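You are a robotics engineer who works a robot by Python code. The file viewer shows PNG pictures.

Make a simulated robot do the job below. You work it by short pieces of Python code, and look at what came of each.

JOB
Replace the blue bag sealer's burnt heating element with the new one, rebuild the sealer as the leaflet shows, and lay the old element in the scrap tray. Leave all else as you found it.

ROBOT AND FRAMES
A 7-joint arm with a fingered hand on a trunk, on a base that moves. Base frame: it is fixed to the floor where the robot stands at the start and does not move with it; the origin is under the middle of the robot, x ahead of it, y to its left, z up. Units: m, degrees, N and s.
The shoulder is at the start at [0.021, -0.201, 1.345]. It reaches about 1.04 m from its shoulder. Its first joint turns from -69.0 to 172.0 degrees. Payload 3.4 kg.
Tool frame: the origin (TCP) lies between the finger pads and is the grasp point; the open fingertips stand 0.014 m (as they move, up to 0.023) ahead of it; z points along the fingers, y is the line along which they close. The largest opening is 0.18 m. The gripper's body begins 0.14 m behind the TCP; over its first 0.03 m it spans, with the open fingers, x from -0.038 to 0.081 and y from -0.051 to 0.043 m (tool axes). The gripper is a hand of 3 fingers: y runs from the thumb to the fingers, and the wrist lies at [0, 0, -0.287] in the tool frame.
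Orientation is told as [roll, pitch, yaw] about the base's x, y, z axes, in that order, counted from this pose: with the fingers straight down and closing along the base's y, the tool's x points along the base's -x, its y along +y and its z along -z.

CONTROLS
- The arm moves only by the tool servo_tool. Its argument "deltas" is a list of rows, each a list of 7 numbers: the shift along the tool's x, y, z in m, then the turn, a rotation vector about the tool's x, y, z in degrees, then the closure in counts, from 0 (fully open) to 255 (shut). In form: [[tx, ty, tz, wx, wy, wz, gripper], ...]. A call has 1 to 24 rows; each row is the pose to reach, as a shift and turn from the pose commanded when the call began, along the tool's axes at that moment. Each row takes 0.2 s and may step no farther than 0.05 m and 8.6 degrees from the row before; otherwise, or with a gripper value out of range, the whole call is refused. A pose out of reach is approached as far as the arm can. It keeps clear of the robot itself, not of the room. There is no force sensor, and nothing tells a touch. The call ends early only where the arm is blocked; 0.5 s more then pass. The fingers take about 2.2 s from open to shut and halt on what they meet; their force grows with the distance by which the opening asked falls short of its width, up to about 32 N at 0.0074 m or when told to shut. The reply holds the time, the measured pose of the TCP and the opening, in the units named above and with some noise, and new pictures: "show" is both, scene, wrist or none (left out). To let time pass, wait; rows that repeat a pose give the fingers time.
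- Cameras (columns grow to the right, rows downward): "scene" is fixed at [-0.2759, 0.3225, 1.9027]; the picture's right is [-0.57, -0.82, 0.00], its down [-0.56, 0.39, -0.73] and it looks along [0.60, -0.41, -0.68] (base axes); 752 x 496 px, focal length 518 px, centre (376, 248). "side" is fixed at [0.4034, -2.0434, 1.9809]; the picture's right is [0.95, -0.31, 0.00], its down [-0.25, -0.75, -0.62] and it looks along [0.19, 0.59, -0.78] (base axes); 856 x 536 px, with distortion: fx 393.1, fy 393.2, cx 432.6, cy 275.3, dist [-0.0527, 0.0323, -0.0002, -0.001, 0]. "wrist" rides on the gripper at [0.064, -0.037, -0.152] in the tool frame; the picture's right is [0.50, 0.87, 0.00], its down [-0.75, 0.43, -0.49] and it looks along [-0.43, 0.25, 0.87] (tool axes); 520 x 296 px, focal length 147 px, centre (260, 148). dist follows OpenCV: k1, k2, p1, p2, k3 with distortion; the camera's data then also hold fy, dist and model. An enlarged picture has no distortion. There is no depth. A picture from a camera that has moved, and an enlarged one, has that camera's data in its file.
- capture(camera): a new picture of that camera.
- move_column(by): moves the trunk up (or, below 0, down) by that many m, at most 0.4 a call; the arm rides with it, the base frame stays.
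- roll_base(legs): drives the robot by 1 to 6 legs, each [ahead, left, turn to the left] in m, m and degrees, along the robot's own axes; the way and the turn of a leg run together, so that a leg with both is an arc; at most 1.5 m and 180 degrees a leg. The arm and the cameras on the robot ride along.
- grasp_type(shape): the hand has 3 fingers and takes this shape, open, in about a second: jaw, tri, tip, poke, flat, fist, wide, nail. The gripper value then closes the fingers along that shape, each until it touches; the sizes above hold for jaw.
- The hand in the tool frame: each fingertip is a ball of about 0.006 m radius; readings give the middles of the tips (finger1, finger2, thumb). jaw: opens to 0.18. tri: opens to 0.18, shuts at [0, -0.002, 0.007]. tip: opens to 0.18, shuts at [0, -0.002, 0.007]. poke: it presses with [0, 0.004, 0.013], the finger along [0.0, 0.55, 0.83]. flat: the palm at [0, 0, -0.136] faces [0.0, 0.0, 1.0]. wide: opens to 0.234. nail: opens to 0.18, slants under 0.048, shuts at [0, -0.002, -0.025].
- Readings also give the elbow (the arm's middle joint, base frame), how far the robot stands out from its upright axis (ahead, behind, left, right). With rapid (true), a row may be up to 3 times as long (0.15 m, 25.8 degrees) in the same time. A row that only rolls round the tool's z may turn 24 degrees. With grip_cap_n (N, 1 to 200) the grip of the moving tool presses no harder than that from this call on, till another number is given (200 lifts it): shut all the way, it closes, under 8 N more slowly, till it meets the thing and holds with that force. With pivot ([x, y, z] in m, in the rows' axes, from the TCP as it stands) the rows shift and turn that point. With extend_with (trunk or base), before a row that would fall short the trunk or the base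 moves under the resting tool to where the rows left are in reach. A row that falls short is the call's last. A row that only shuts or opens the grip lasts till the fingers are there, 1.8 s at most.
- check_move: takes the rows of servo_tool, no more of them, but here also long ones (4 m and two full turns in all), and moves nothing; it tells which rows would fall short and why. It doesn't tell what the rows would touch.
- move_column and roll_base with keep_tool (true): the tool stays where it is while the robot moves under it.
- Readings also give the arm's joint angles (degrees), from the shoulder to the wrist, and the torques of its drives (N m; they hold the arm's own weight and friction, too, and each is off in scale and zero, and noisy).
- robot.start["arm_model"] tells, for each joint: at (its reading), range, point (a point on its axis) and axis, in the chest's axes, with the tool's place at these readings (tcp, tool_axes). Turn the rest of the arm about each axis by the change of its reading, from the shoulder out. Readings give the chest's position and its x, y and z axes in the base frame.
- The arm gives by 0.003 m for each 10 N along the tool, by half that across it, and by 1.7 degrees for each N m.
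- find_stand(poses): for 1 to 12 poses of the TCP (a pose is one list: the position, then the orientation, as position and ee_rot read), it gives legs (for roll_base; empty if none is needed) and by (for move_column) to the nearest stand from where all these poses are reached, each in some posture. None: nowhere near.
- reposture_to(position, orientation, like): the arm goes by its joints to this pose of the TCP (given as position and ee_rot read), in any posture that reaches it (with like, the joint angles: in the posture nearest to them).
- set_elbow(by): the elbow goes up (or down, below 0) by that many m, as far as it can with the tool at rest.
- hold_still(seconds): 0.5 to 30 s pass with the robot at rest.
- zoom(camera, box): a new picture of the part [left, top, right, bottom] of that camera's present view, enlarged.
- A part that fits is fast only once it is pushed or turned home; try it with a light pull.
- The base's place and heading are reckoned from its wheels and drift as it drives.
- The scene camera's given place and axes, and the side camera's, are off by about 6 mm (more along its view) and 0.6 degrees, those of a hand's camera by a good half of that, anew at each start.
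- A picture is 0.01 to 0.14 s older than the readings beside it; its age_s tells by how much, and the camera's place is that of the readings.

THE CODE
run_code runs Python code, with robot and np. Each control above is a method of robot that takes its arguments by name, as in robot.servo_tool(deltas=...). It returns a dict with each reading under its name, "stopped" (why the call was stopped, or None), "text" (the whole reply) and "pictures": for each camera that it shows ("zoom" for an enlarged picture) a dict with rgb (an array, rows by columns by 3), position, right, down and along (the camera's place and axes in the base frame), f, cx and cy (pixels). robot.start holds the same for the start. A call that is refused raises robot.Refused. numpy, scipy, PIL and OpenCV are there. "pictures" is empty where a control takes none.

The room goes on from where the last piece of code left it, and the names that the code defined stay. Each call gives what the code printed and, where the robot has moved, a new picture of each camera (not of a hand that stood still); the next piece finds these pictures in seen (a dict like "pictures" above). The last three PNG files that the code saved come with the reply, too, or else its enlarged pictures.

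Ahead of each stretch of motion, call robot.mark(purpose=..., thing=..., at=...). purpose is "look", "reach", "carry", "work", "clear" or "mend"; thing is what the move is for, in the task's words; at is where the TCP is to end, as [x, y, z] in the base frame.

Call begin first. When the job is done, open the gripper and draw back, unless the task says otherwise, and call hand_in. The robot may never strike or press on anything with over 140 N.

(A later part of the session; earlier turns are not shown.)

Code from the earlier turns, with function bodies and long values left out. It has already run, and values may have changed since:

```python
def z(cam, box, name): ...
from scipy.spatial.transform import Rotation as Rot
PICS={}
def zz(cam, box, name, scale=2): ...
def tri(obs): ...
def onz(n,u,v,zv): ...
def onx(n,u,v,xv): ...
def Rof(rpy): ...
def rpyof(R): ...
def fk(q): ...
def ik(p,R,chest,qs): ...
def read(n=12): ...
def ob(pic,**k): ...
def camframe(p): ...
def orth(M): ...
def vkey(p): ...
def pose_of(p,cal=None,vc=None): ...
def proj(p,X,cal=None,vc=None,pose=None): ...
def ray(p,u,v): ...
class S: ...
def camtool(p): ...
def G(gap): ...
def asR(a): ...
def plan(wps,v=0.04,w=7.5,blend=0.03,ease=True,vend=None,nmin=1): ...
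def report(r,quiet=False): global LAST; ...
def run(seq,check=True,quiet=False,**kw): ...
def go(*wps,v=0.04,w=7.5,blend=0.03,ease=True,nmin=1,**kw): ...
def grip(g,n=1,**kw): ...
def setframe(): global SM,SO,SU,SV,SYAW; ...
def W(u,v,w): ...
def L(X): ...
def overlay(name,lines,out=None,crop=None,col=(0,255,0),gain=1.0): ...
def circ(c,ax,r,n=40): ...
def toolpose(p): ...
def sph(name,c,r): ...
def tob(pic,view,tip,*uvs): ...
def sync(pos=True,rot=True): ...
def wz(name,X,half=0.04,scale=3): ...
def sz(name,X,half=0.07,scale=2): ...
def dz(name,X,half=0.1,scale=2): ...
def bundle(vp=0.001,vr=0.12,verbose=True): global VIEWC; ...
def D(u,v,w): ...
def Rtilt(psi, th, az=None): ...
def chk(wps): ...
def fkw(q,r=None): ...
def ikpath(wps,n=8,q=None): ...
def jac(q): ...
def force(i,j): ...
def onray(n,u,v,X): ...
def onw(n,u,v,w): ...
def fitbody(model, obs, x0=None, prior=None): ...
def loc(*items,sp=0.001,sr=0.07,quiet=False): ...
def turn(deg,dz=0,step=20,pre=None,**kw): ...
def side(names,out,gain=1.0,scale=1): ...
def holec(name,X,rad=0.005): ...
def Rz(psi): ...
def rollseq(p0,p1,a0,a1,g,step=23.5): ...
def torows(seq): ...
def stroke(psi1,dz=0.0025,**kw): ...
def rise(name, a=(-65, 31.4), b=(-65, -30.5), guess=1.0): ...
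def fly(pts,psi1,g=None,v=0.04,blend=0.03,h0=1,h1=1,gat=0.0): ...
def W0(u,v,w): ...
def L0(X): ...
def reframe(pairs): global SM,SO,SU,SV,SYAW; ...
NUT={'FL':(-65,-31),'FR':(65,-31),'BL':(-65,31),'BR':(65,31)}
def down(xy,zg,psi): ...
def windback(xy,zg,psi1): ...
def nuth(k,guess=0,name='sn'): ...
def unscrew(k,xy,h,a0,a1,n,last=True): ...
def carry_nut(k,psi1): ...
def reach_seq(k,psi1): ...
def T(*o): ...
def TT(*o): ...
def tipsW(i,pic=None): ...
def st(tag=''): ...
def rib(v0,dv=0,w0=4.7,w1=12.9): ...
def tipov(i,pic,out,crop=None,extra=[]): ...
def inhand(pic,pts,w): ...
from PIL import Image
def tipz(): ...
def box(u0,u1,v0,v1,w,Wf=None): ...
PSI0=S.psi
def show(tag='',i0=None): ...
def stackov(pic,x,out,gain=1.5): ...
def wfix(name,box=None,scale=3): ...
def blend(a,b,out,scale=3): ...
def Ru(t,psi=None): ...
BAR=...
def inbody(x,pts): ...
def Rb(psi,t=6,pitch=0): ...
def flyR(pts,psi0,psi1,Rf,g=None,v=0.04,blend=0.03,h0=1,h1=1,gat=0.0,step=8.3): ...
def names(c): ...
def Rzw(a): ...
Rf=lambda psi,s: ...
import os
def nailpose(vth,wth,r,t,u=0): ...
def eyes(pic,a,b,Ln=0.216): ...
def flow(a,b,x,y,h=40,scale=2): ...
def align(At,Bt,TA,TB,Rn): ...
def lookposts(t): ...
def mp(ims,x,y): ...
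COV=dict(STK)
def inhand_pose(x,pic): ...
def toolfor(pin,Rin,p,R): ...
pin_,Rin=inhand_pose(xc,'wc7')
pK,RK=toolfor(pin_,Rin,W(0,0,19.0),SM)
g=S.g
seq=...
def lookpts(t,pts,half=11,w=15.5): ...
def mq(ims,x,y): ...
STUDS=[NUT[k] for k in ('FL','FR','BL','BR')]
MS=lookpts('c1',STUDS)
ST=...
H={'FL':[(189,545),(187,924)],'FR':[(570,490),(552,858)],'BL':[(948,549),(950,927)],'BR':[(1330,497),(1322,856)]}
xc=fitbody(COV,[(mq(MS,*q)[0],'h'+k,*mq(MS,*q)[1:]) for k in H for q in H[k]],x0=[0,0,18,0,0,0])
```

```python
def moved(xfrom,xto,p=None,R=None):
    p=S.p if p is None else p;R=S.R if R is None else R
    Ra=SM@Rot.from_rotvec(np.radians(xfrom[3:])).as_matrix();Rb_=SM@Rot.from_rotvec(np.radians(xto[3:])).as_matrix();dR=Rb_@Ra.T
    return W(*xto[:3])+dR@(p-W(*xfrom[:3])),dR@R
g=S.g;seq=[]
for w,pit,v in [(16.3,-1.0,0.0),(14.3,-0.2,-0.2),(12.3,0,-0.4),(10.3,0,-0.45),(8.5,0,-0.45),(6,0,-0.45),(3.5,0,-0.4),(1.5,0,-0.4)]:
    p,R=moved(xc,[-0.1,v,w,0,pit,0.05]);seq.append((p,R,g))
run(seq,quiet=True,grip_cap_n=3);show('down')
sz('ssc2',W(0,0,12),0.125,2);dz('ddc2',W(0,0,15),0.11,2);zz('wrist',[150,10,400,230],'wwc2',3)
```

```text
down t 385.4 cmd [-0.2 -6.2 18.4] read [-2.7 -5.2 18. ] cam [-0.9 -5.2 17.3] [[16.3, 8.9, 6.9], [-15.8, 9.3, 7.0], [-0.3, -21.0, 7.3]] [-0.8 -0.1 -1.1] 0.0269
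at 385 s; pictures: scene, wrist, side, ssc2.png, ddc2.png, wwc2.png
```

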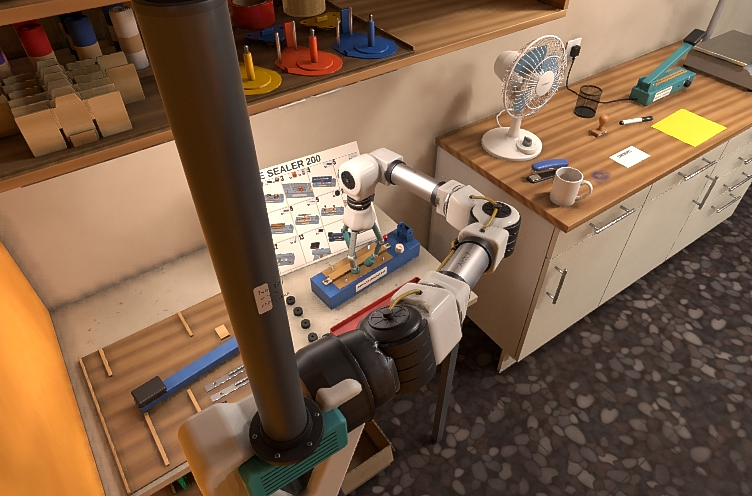

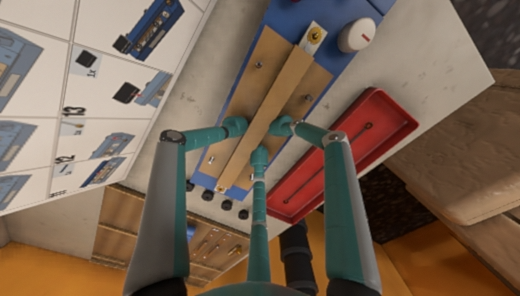

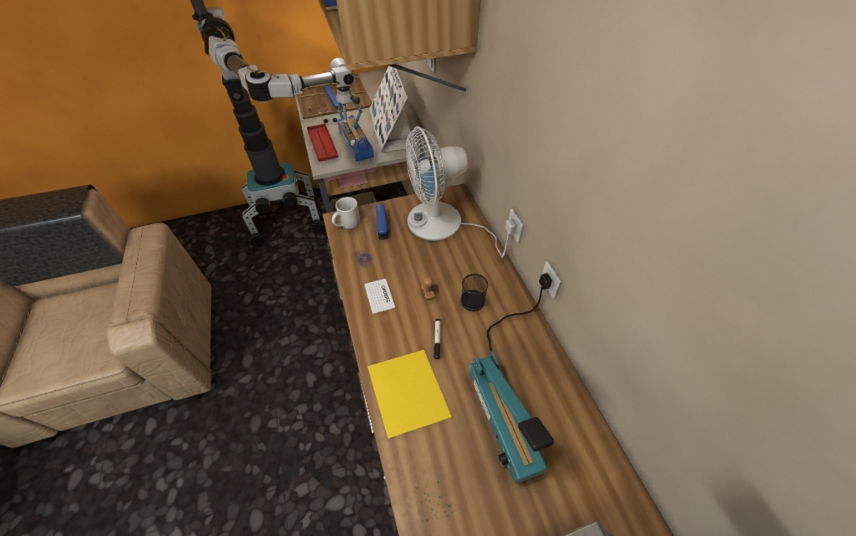

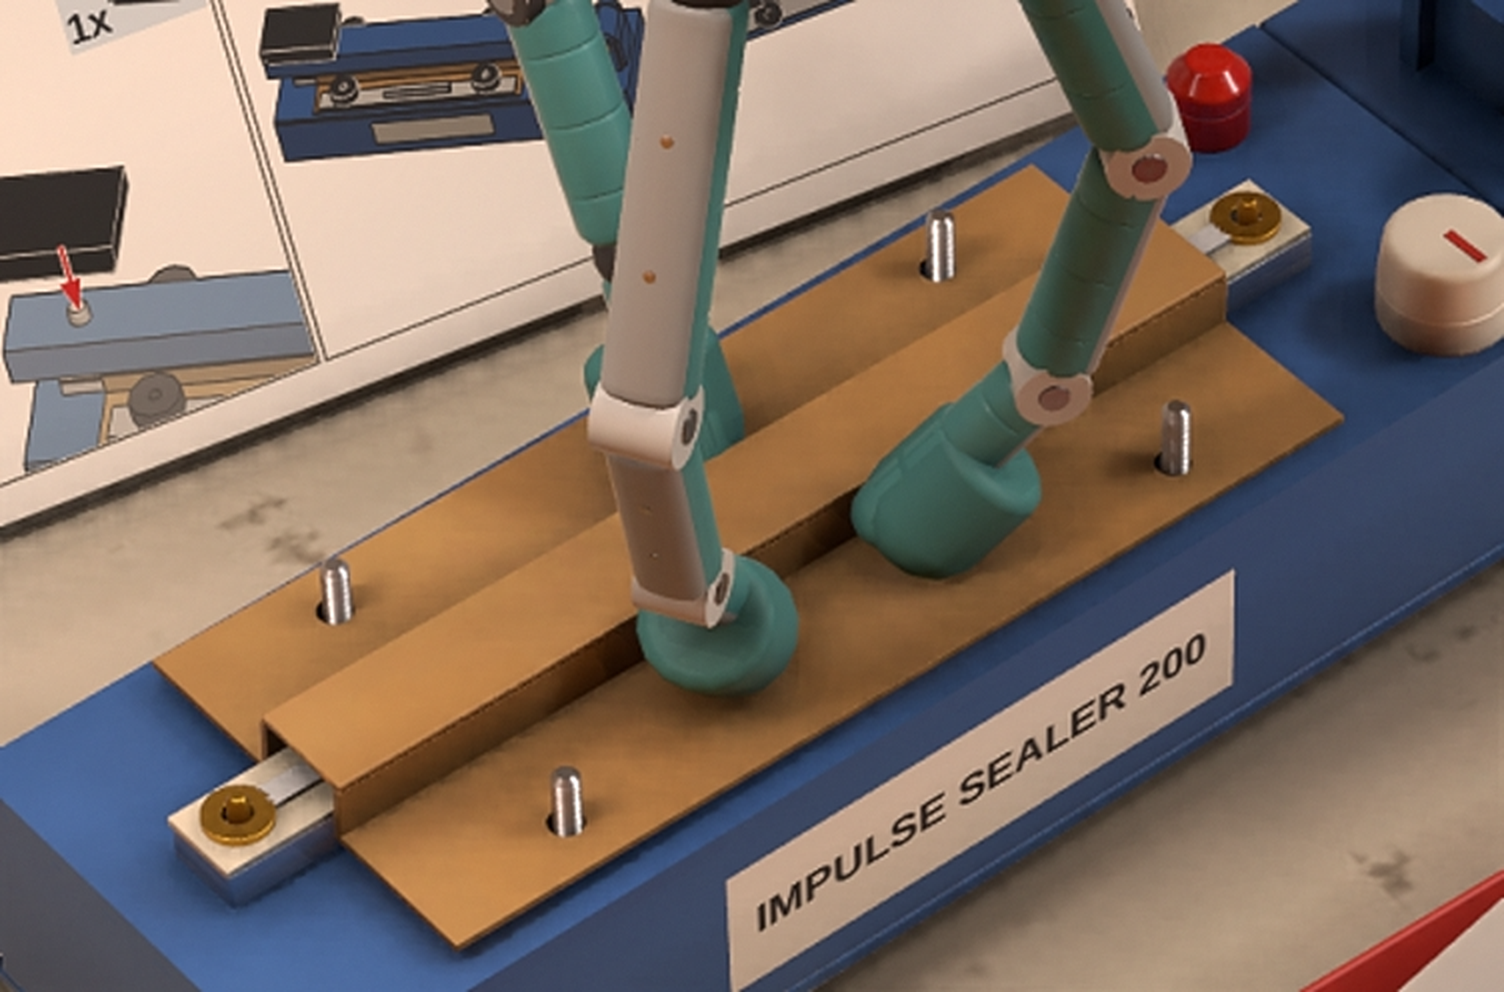

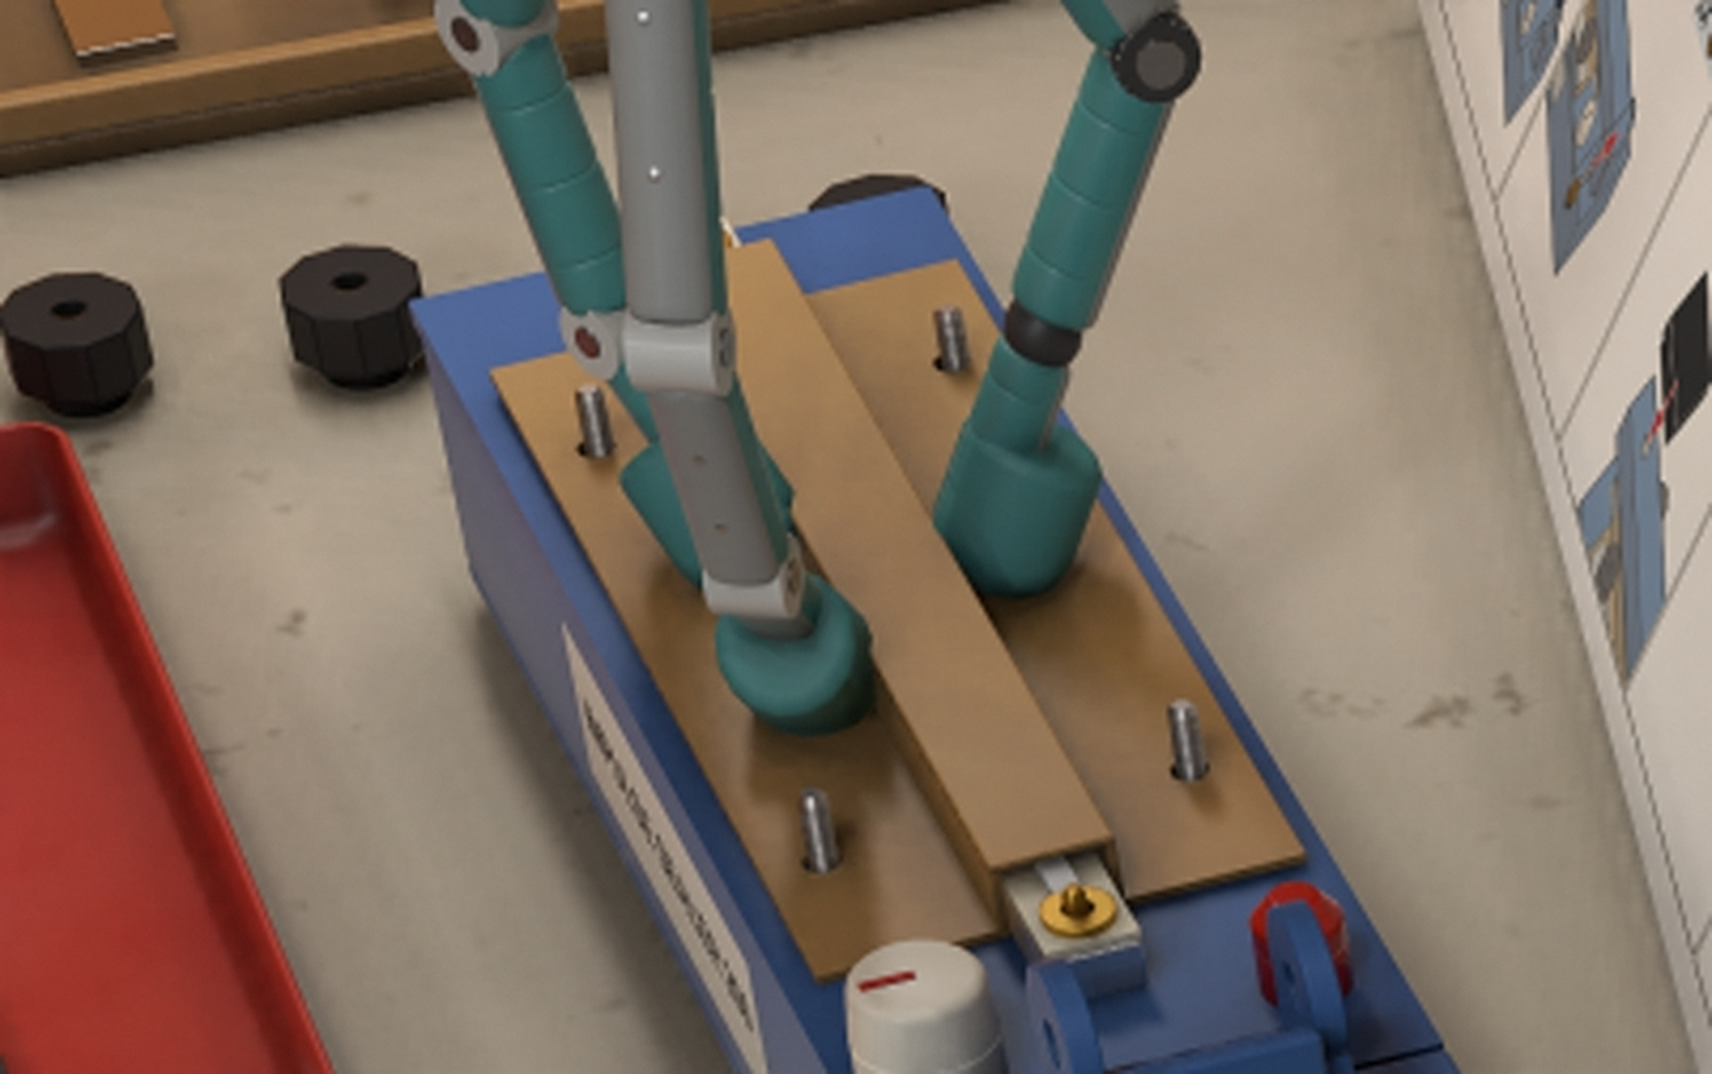

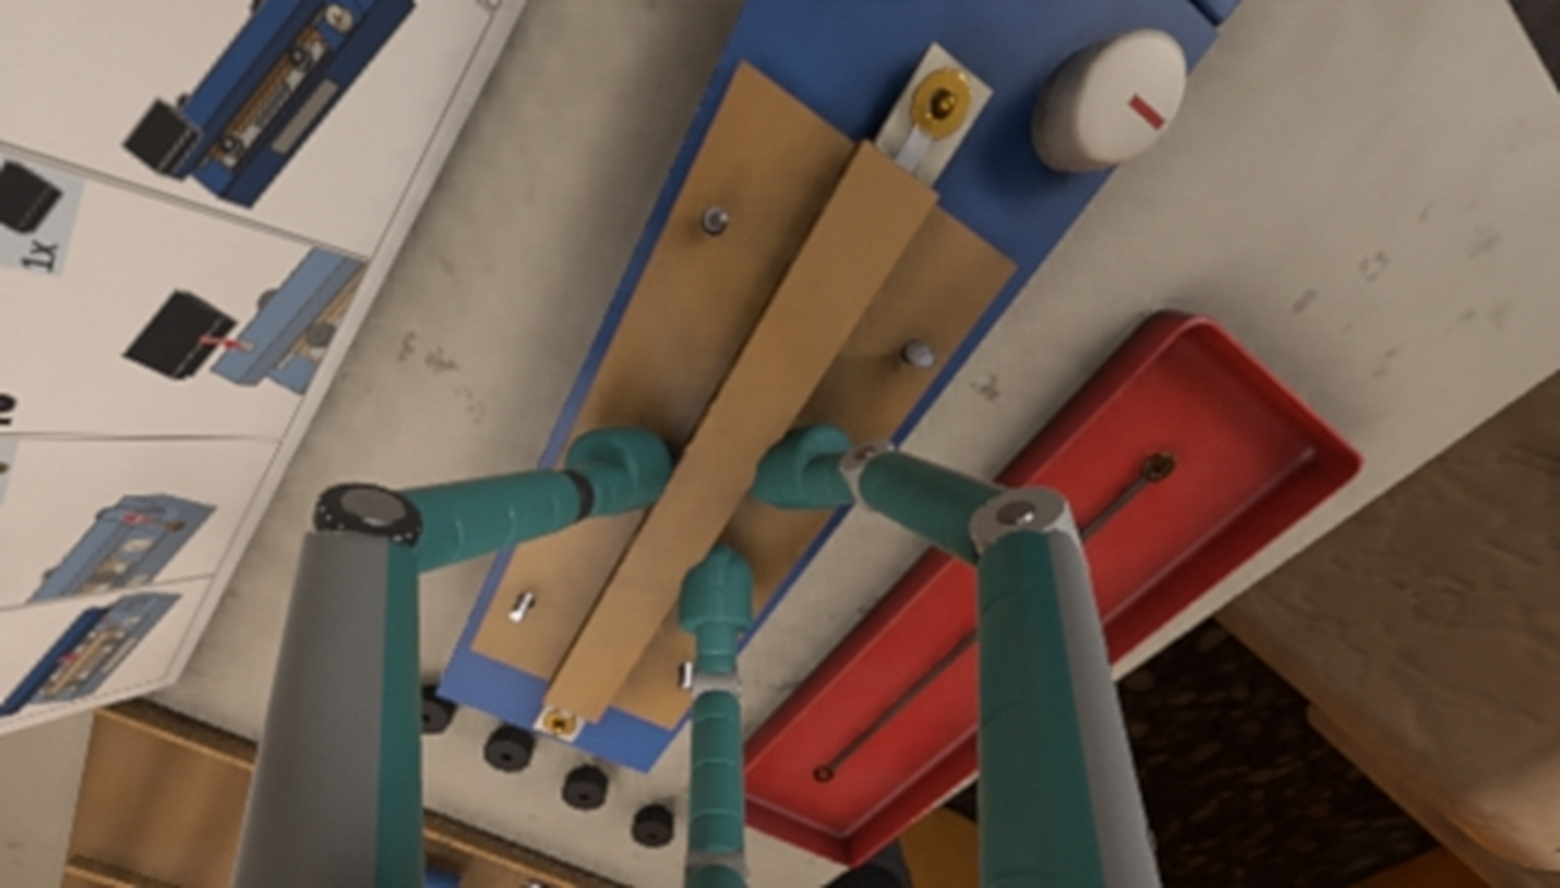

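```python
g=S.g;p=S.p+D(0.4,0,0);R=S.R
run([(p+D(0,0,-1.6),R,g),(p+D(0,0,-3.3),R,g)],quiet=True,grip_cap_n=3);show('seat')
robot.mark(purpose='clear',thing='cover',at=[float(x) for x in W(0,-6,42).round(4)])
g=G(0.033);p=S.p.copy()
run([(p,R,g),(p+D(0,0,3),R,g),(p+D(0,0,12),R,g),(p+D(-3,0,28),R,g)],quiet=True);show('up')
sz('ssc3',W(0,0,12),0.125,2);dz('ddc3',W(0,0,15),0.11,2);dz('db1',np.array([0.465,0.19,0.84]),0.11,2)
```

```text
seat t 386.0 cmd [ 0.2 -6.2 15.1] read [-1.4 -5.6 16.4] cam [-0.4 -4.8 16. ] [[16.3, 8.9, 6.9], [-15.8, 9.3, 7.0], [-0.3, -21.0, 7.3]] [-0.3 -0.4 -3.3] 0.0271
up t 387.7 cmd [-2.8 -6.2 43.1] read [-5.6 -5.4 42.5] cam [-3.4 -6.4 42.4] [[20.8, 11.9, 7.5], [-20.1, 10.6, 7.2], [0.6, -22.4, 7.3]] [ 0.4 -0.2  0.5] 0.033
at 388 s; pictures: scene, wrist, side, ssc3.png, ddc3.png, db1.png
```

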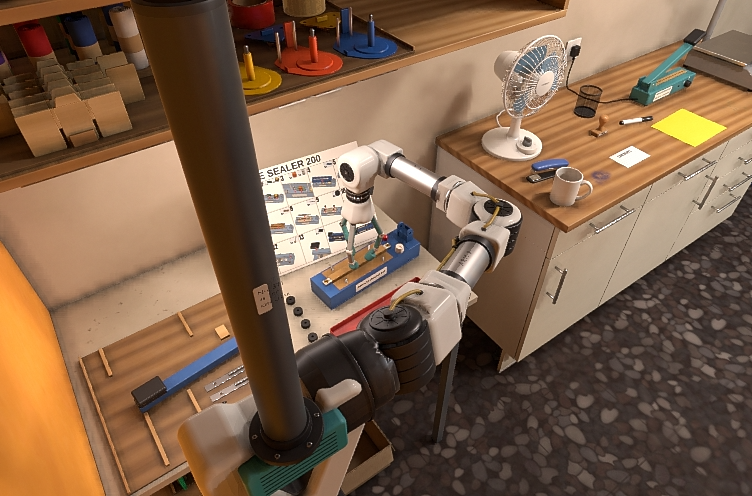

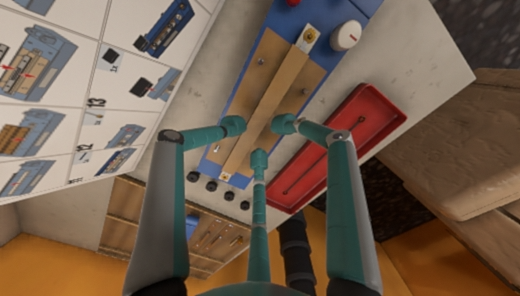

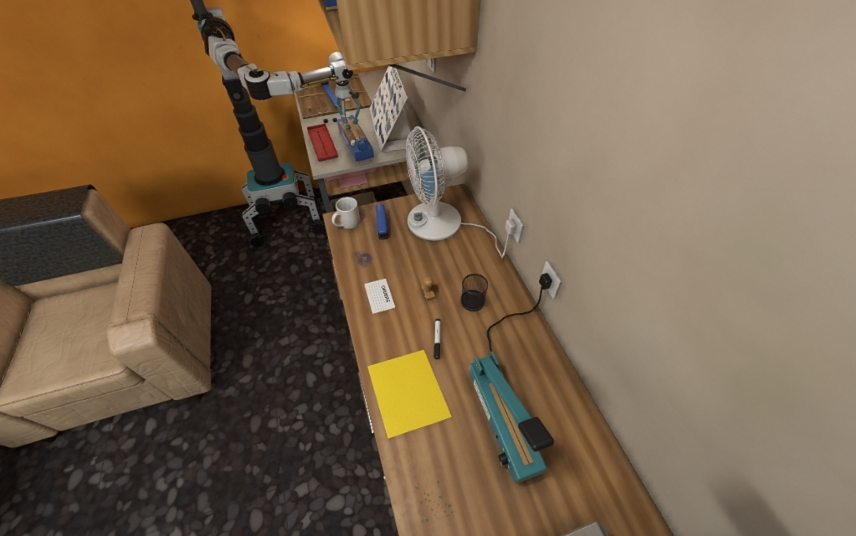

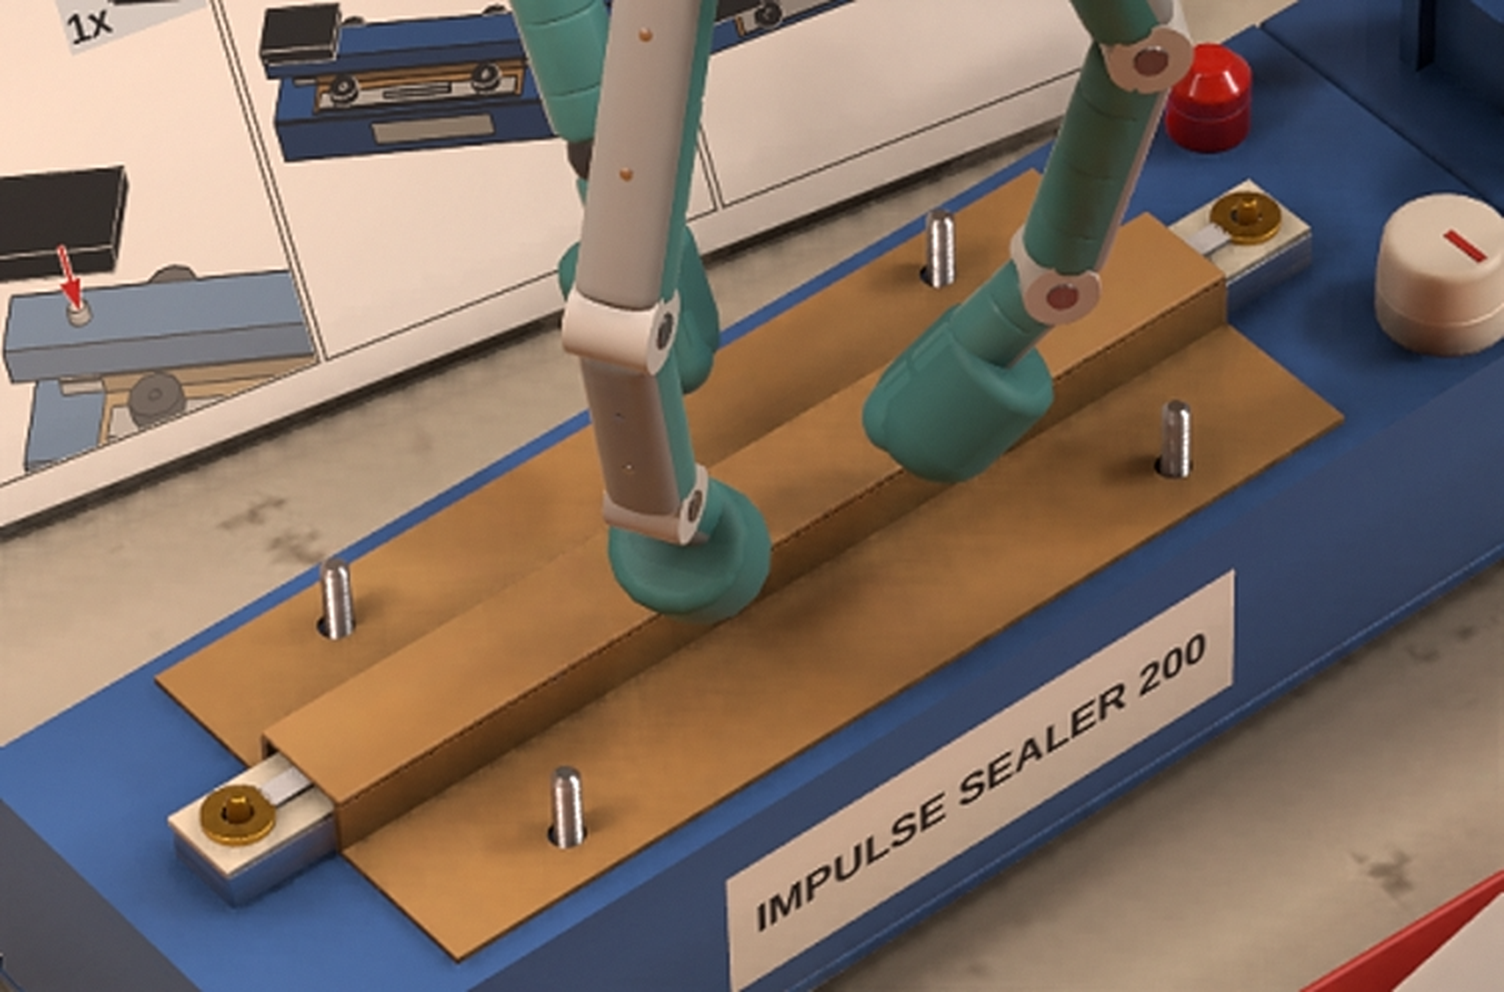

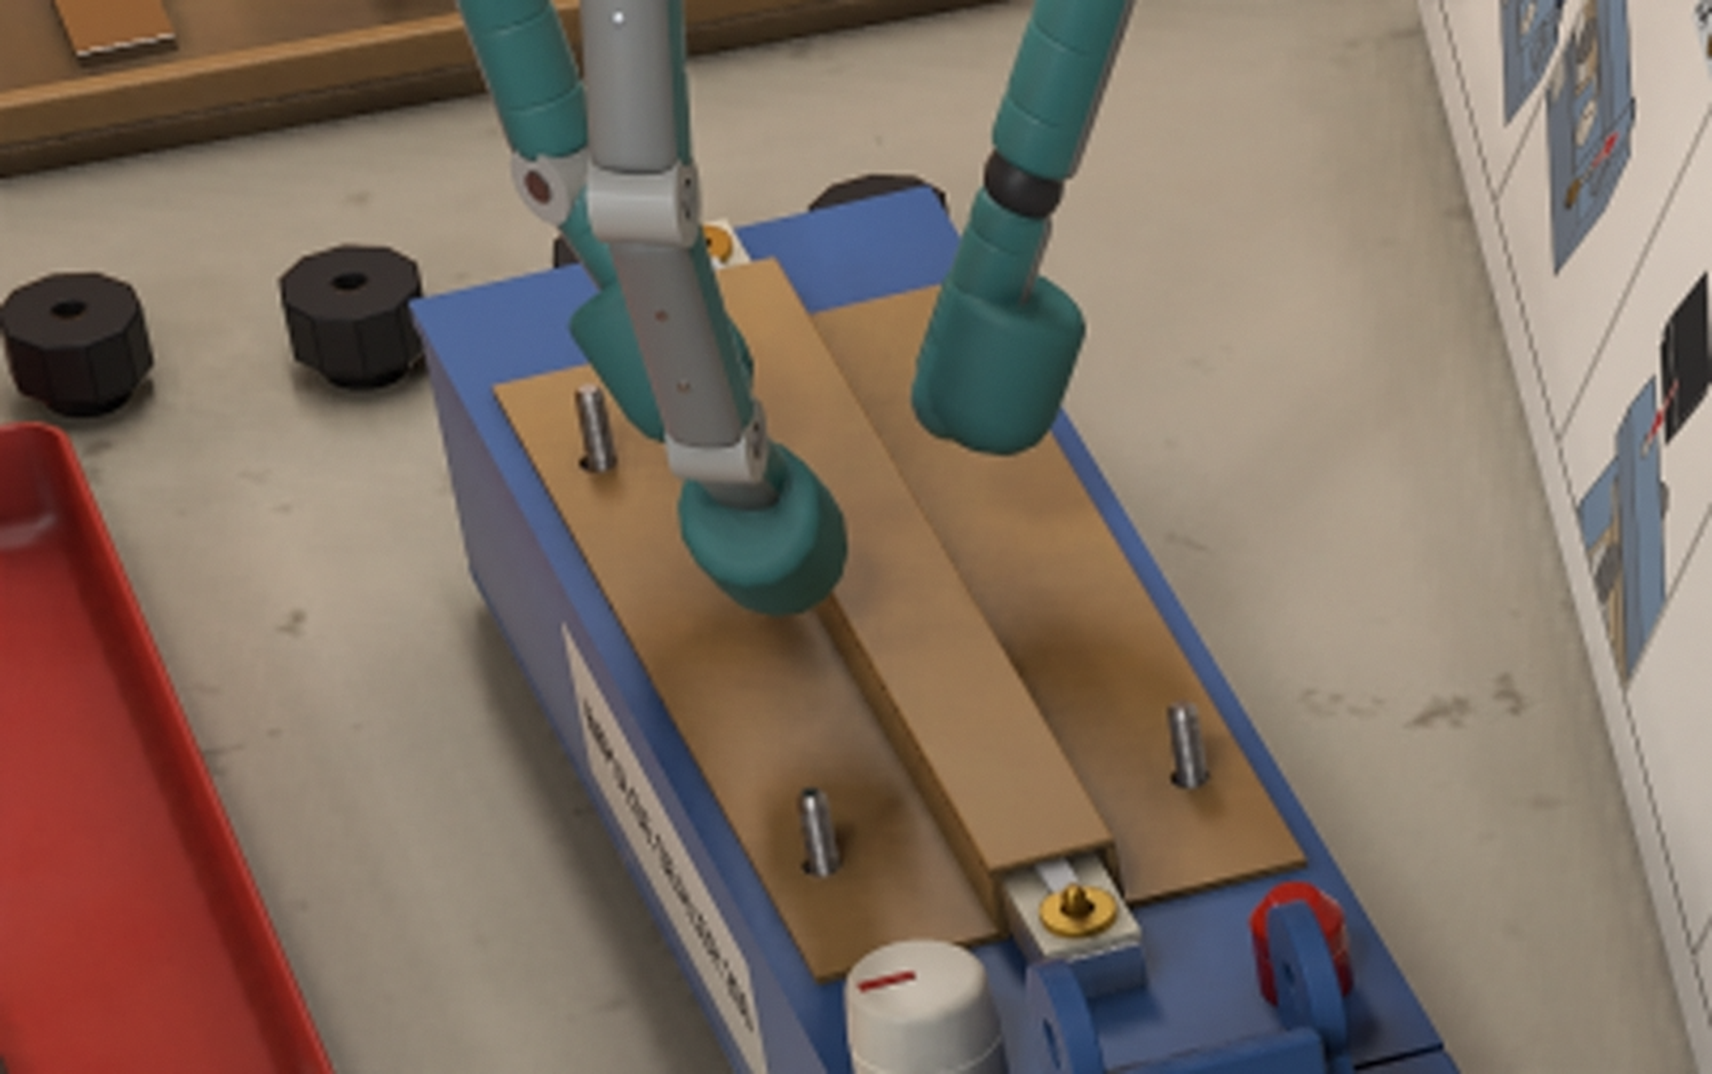

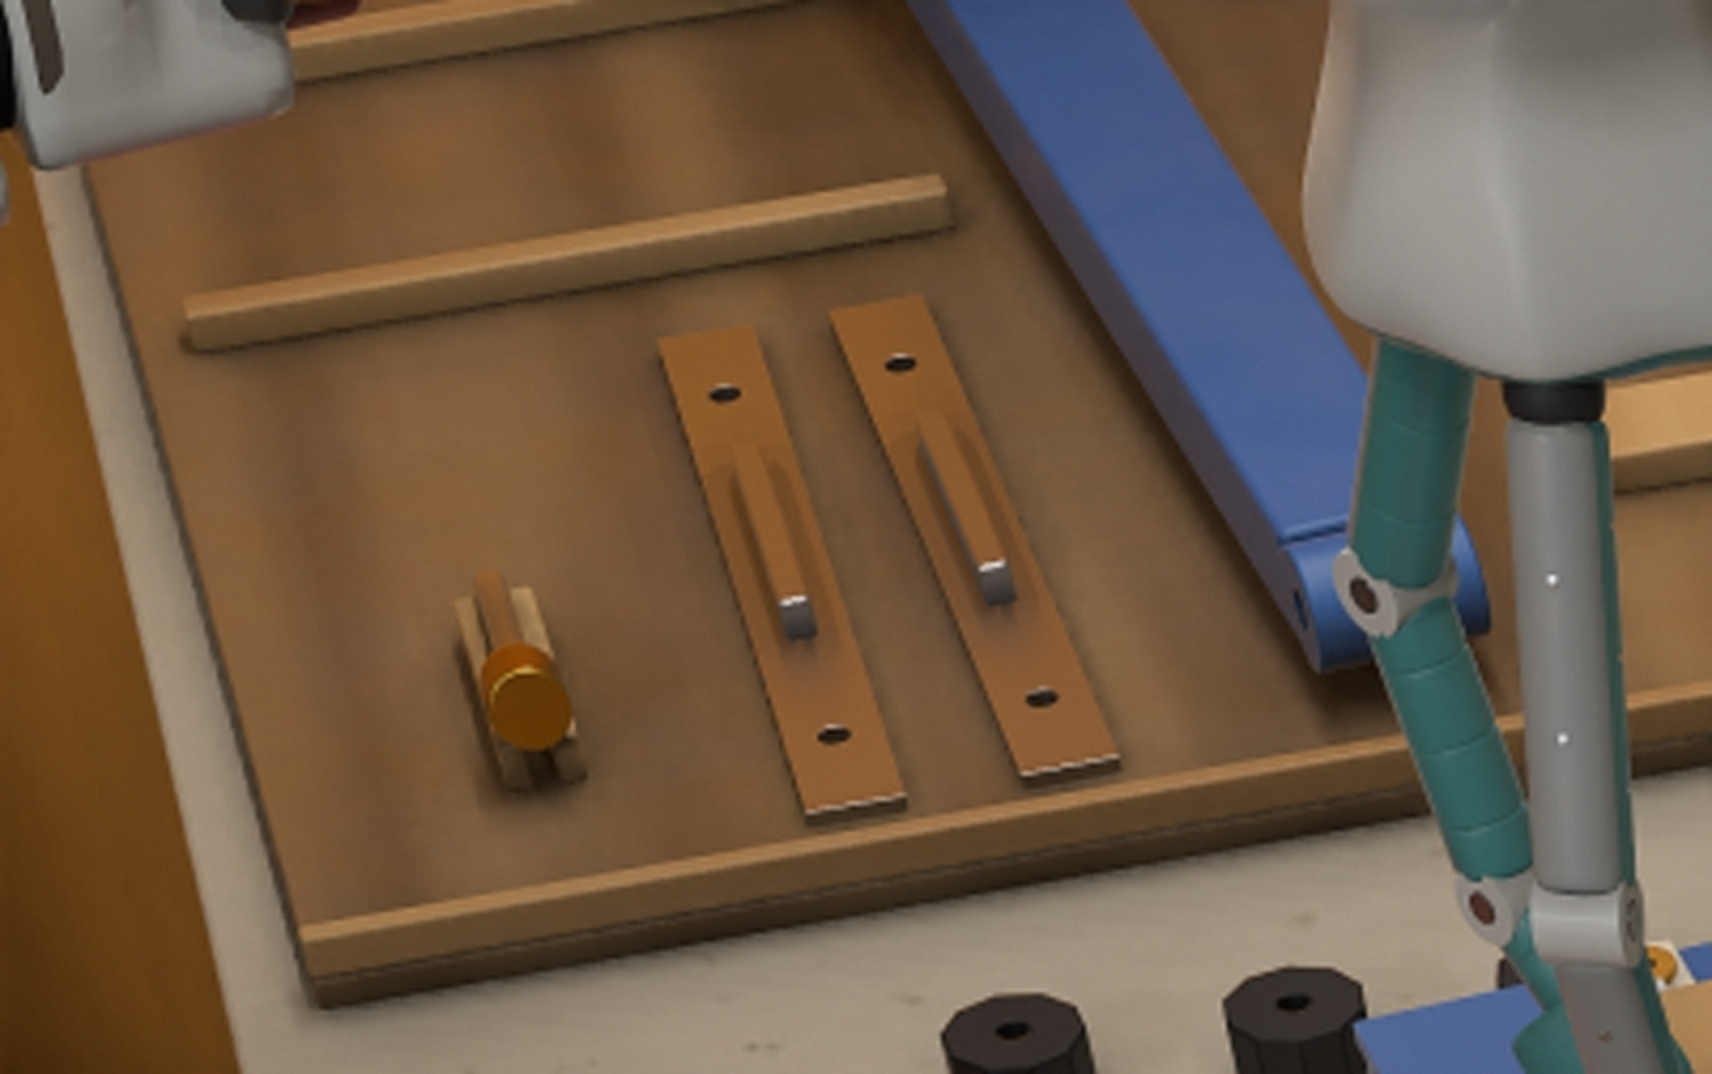

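```python
x1=fitbody(BAR,[('db1','hL',725,393),('db1','hR',834,735),('sbb5','hL',535,788),('wbb5','hR',1047,270),('wfb','hR',922,198),('wfb','hL',674,595),('db1','oR',807,811),('db1','iR',905,797)],x0=list(L([0.451,0.192,0.833]))+[0,0,-4],prior=([0,0,0,0,0,0],[1e4,1e4,1e4,0.1,0.1,1e3]))
x2=fitbody(BAR,[('db1','hL',900,363),('db1','hR',1041,697),('sbb5','hL',469,675),('wbb5','hR',909,173),('wbb5','hL',639,621),('db1','oR',1022,773),('db1','iR',1119,758)],x0=list(L([0.487,0.192,0.833]))+[0,0,-4],prior=([0,0,0,0,0,0],[1e4,1e4,1e4,0.1,0.1,1e3]))
for x in (x1,x2): print(W(*x[:3])+[0,0,0.0016],PSI0+x[5])
def barpick(x,off=7.2,t=3):
    yaw=PSI0+x[5];c=W(*x[:3])+[0,0,0.0016];f=np.array([-np.sin(np.radians(yaw)),np.cos(np.radians(yaw)),0])
    return c+f*off/1000+[0,0,0.015],Rb(yaw,t),yaw,f
pB,RBp,yawB,fB=barpick(x1);pB=pB+[0.001,0,0];print(pB)
g=G(0.026)
robot.mark(purpose='reach',thing='front clamp bar',at=[float(x) for x in pB.round(4)])
seq=plan([(W(-40,-15,58),None,g),(pB+[0.008,-0.03,0.07],RBp,g),(pB+[0,0,0.016],RBp,g)],v=[0.03,0.042,0.022],blend=0.035)
run(seq,quiet=False,grip_cap_n=5);S.psi=yawB
I0=len(S.log)-1
zz('wrist',[150,10,400,230],'wb2',3);dz('db2',np.array([0.465,0.19,0.84]),0.11,2)
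```

```text
fit [-410.59  -89.35  -51.6    -0.      0.04   -4.77] sd [0.25 0.19 0.24 0.1  0.09 0.14] res [ 1. -0.  0. -0.  1.  3.  4.  0. -2. -0. -2. -1. -1.  1.  1. -2.]
fit [-408.41  -53.64  -51.57   -0.      0.04   -2.68] sd [0.28 0.21 0.26 0.1  0.09 0.15] res [ 3. -1.  1.  0. -0.  3.  2.  0.  2. -1. -1.  1.  1. -3.]
[0.4496 0.191  0.8358] 90.86264934773793
[0.4854 0.1923 0.8358] 92.95354275367869
[0.4434 0.1909 0.8508]
t 391.8 stop None | cmd [0.4434 0.1909 0.8668] [-3.   0.  90.9] | read-cmd [-0.   1.3 -0.7] cam-cmd [-1.2 -1.5 -0.9] [-0.12  0.21  0.21]
  gap 0.025 tips [[17.6, 10.2, 6.4], [-17.1, 10.3, 6.4], [0.5, -18.8, 6.5]] q [68.9, 36.9, -80.8, 115.9, -111.1, 93.2, 75.8] tq [17.53, 2.5, 8.08, 3.16, 0.86, 0.0, -0.09]
at 392 s; pictures: scene, wrist, side, wb2.png, db2.png
```

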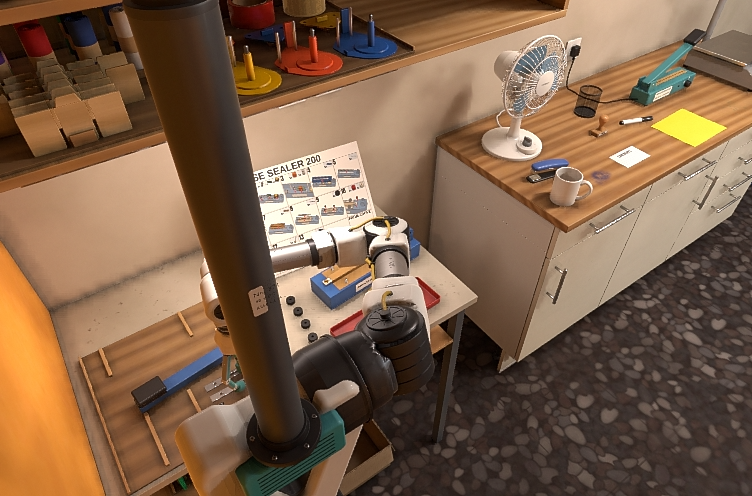

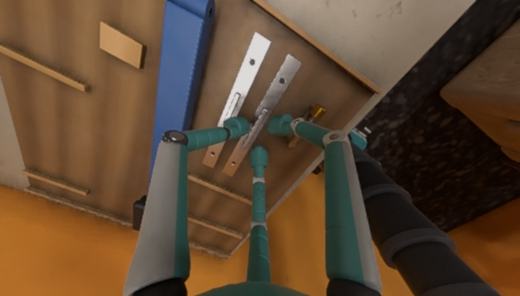

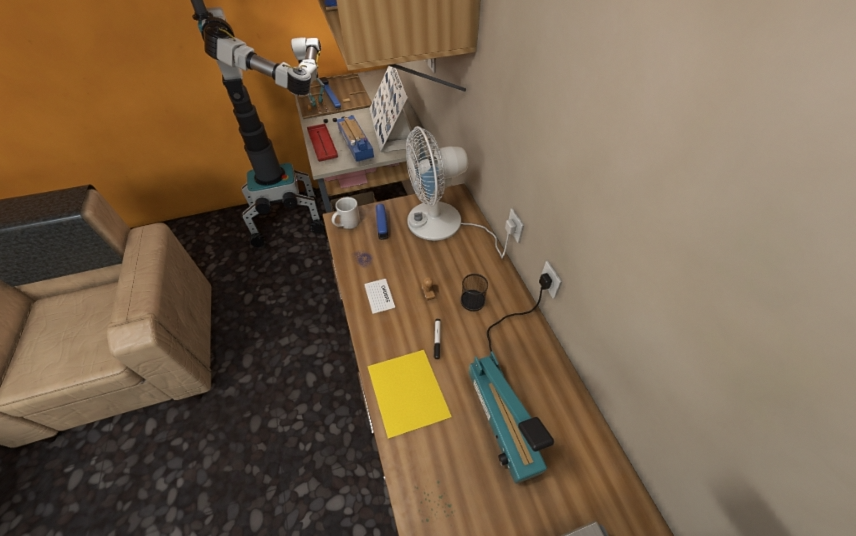

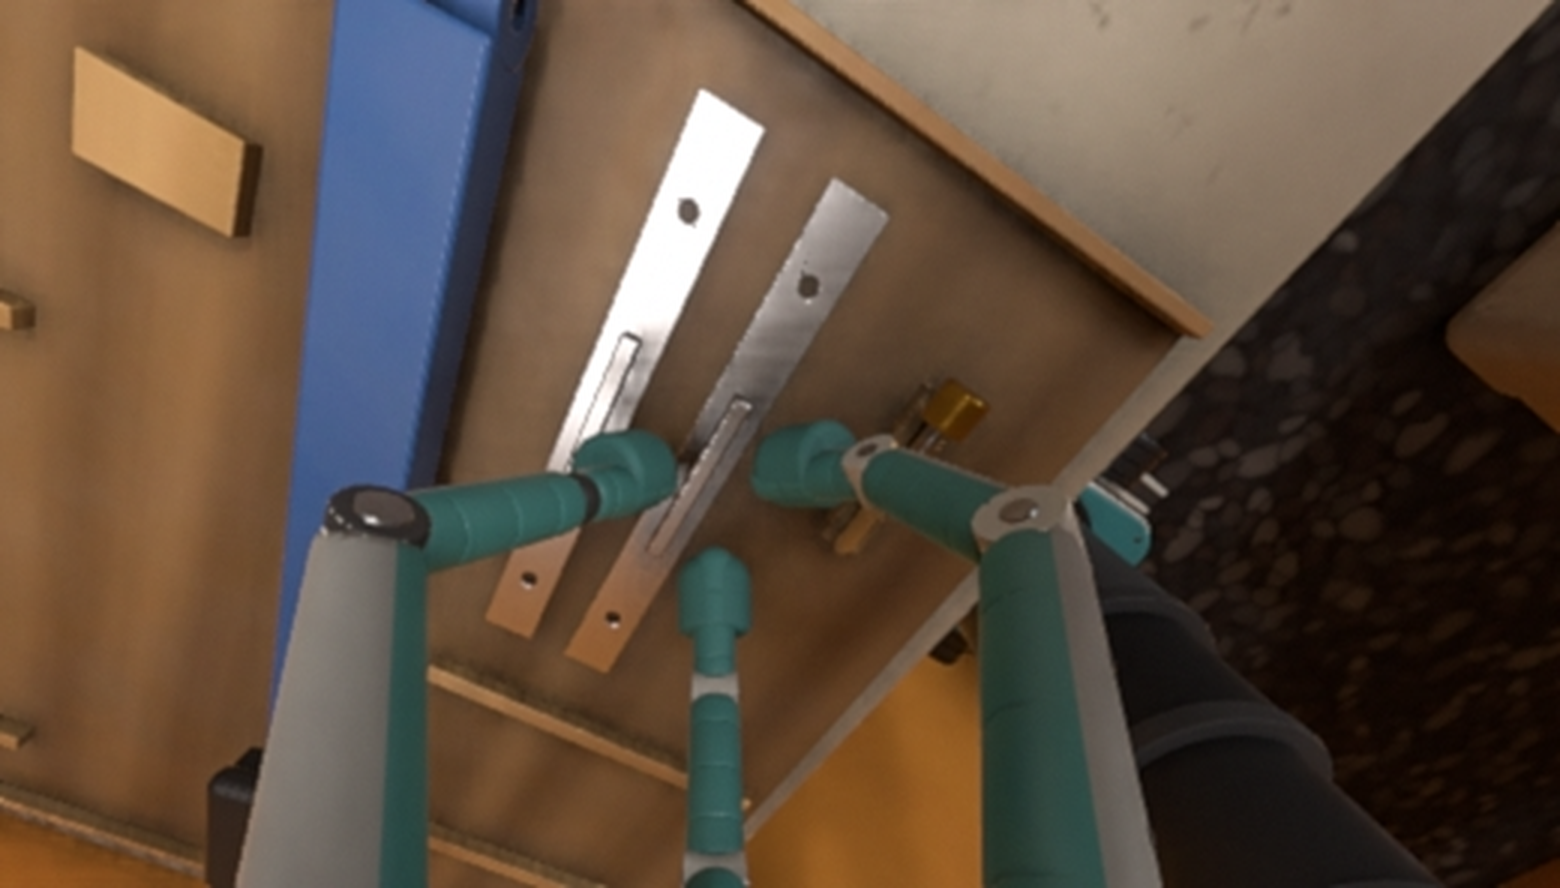

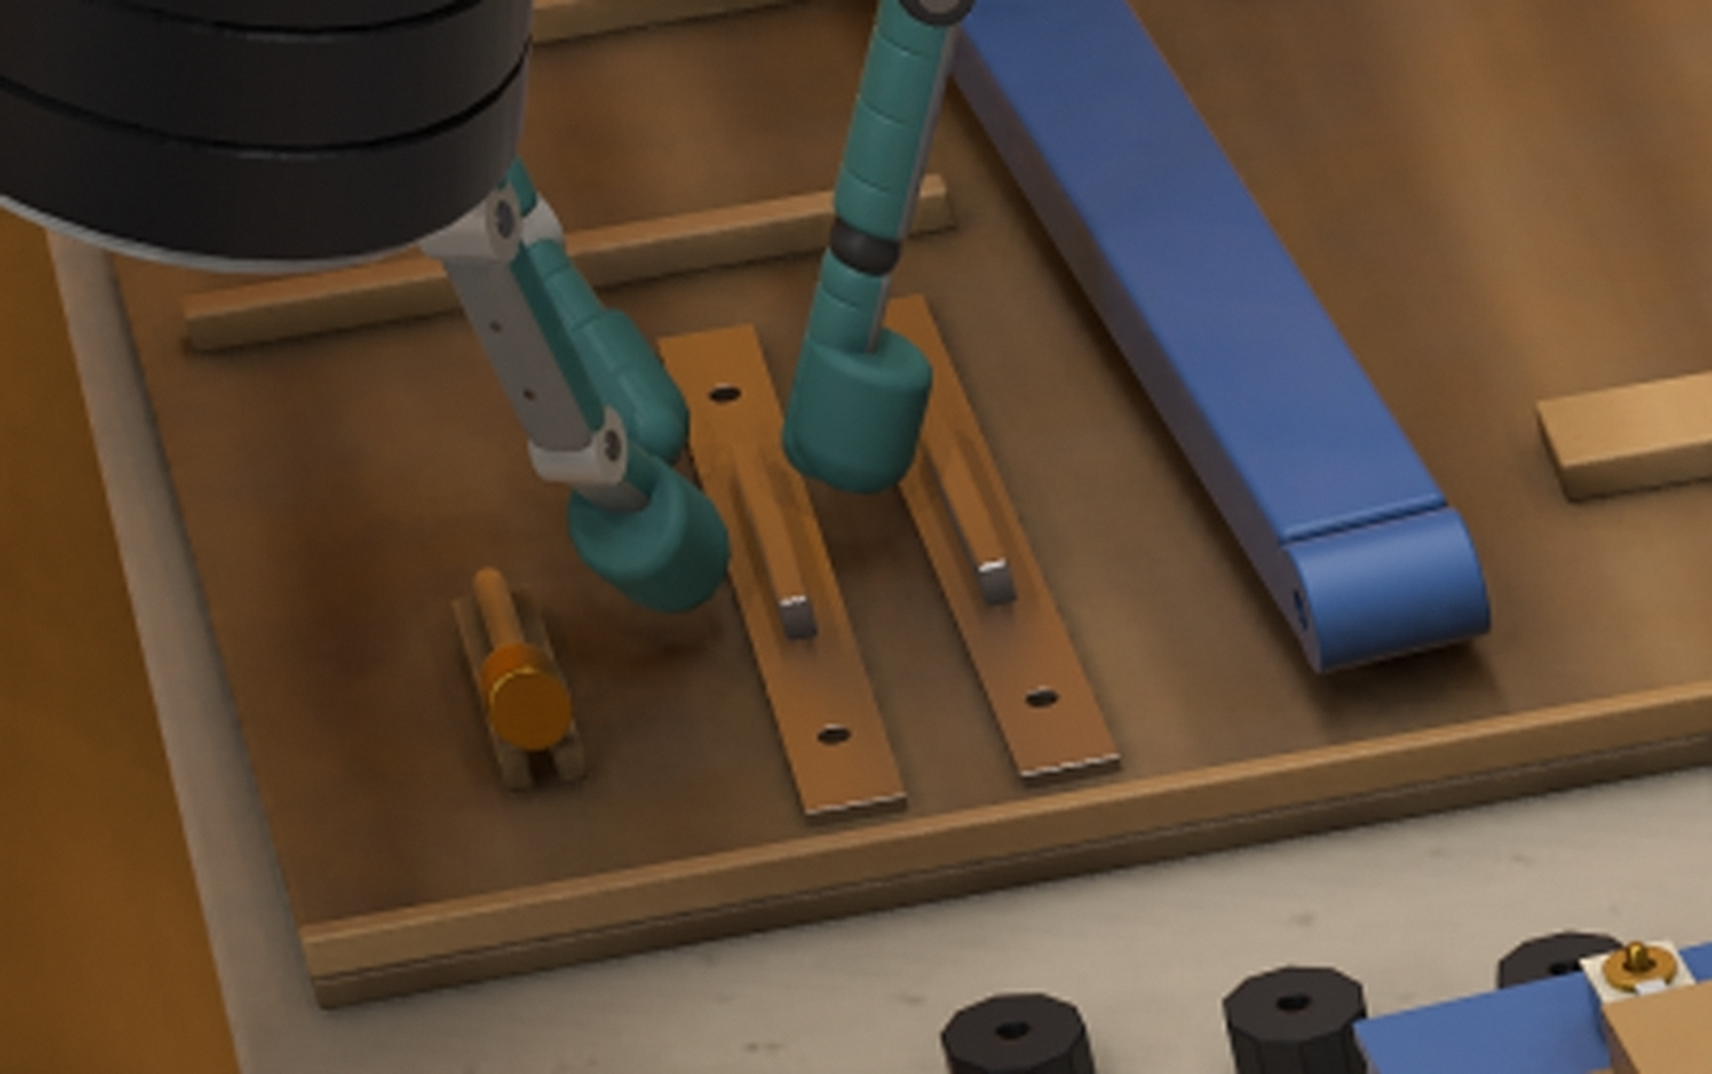

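```python
A,B=eyes('wb2',(807,286),(613,618),0.130);tp,tR=toolpose(PICS['wb2']);c=(A+B)/2
al=np.array([np.cos(np.radians(yawB)),np.sin(np.radians(yawB)),0]);d=(tp-c)*1000
print('along',d@al,'off',d@fB,'above top',d[2],'yaw',np.degrees(np.arctan2(*(B-A)[[1,0]])),rpyof(tR))
pB=S.p-al*(d@al)/1000+fB*(7.2-d@fB)/1000-[0,0,(d[2]+3.1-12.5)/1000];print(pB)
g=S.g
run([(pB+[0,0,z],RBp,g) for z in (0.013,0.007,0.003,0.0)],quiet=False)
print(force(I0,-1)[0])
dz('db3',np.array([0.465,0.19,0.84]),0.11,2);print(flow('db2','db3',610,445,30),proj('db2',pB)-proj('db2',pB+[0,0,0.001]))
```

```text
along -0.514905826824719 off 7.739268972954286 above top 27.268894511652487 yaw 91.23719562910271 [-2.7919  0.1142 91.0688]
[0.444  0.1914 0.8489]
t 392.8 stop None | cmd [0.444  0.1914 0.8489] [-3.   0.  90.9] | read-cmd [-1.1  1.6  2.8] cam-cmd [-1.5 -0.1  1.4] [0.02 0.22 0.15]
  gap 0.0251 tips [[16.9, 8.9, 7.2], [-17.4, 8.8, 6.7], [0.5, -18.8, 6.5]] q [67.6, 36.7, -81.5, 115.1, -112.6, 92.0, 75.3] tq [16.12, 2.53, 6.99, 2.94, 0.51, -0.17, -0.09]
[-0.5  0.4 -4. ]
Traceback (most recent call last):
  File "code195", line 8, in <module>
    dz('db3',np.array([0.465,0.19,0.84]),0.11,2);print(flow('db2','db3',610,445,30),proj('db2',pB)-proj('db2',pB+[0,0,0.001]))
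                                                       ~~~~^^^^^^^^^^^^^^^^^^^^^^^^
  File "code175", line 13, in flow
    sx=(r[j,i-1]-r[j,i+1])/(2*(r[j,i-1]-2*r[j,i]+r[j,i+1]));sy=(r[j-1,i]-r[j+1,i])/(2*(r[j-1,i]-2*r[j,i]+r[j+1,i]))
                                                                         ~^^^^^^^
IndexError: index 81 is out of bounds for axis 0 with size 81
at 393 s; pictures: scene, wrist, side, db3.png
```

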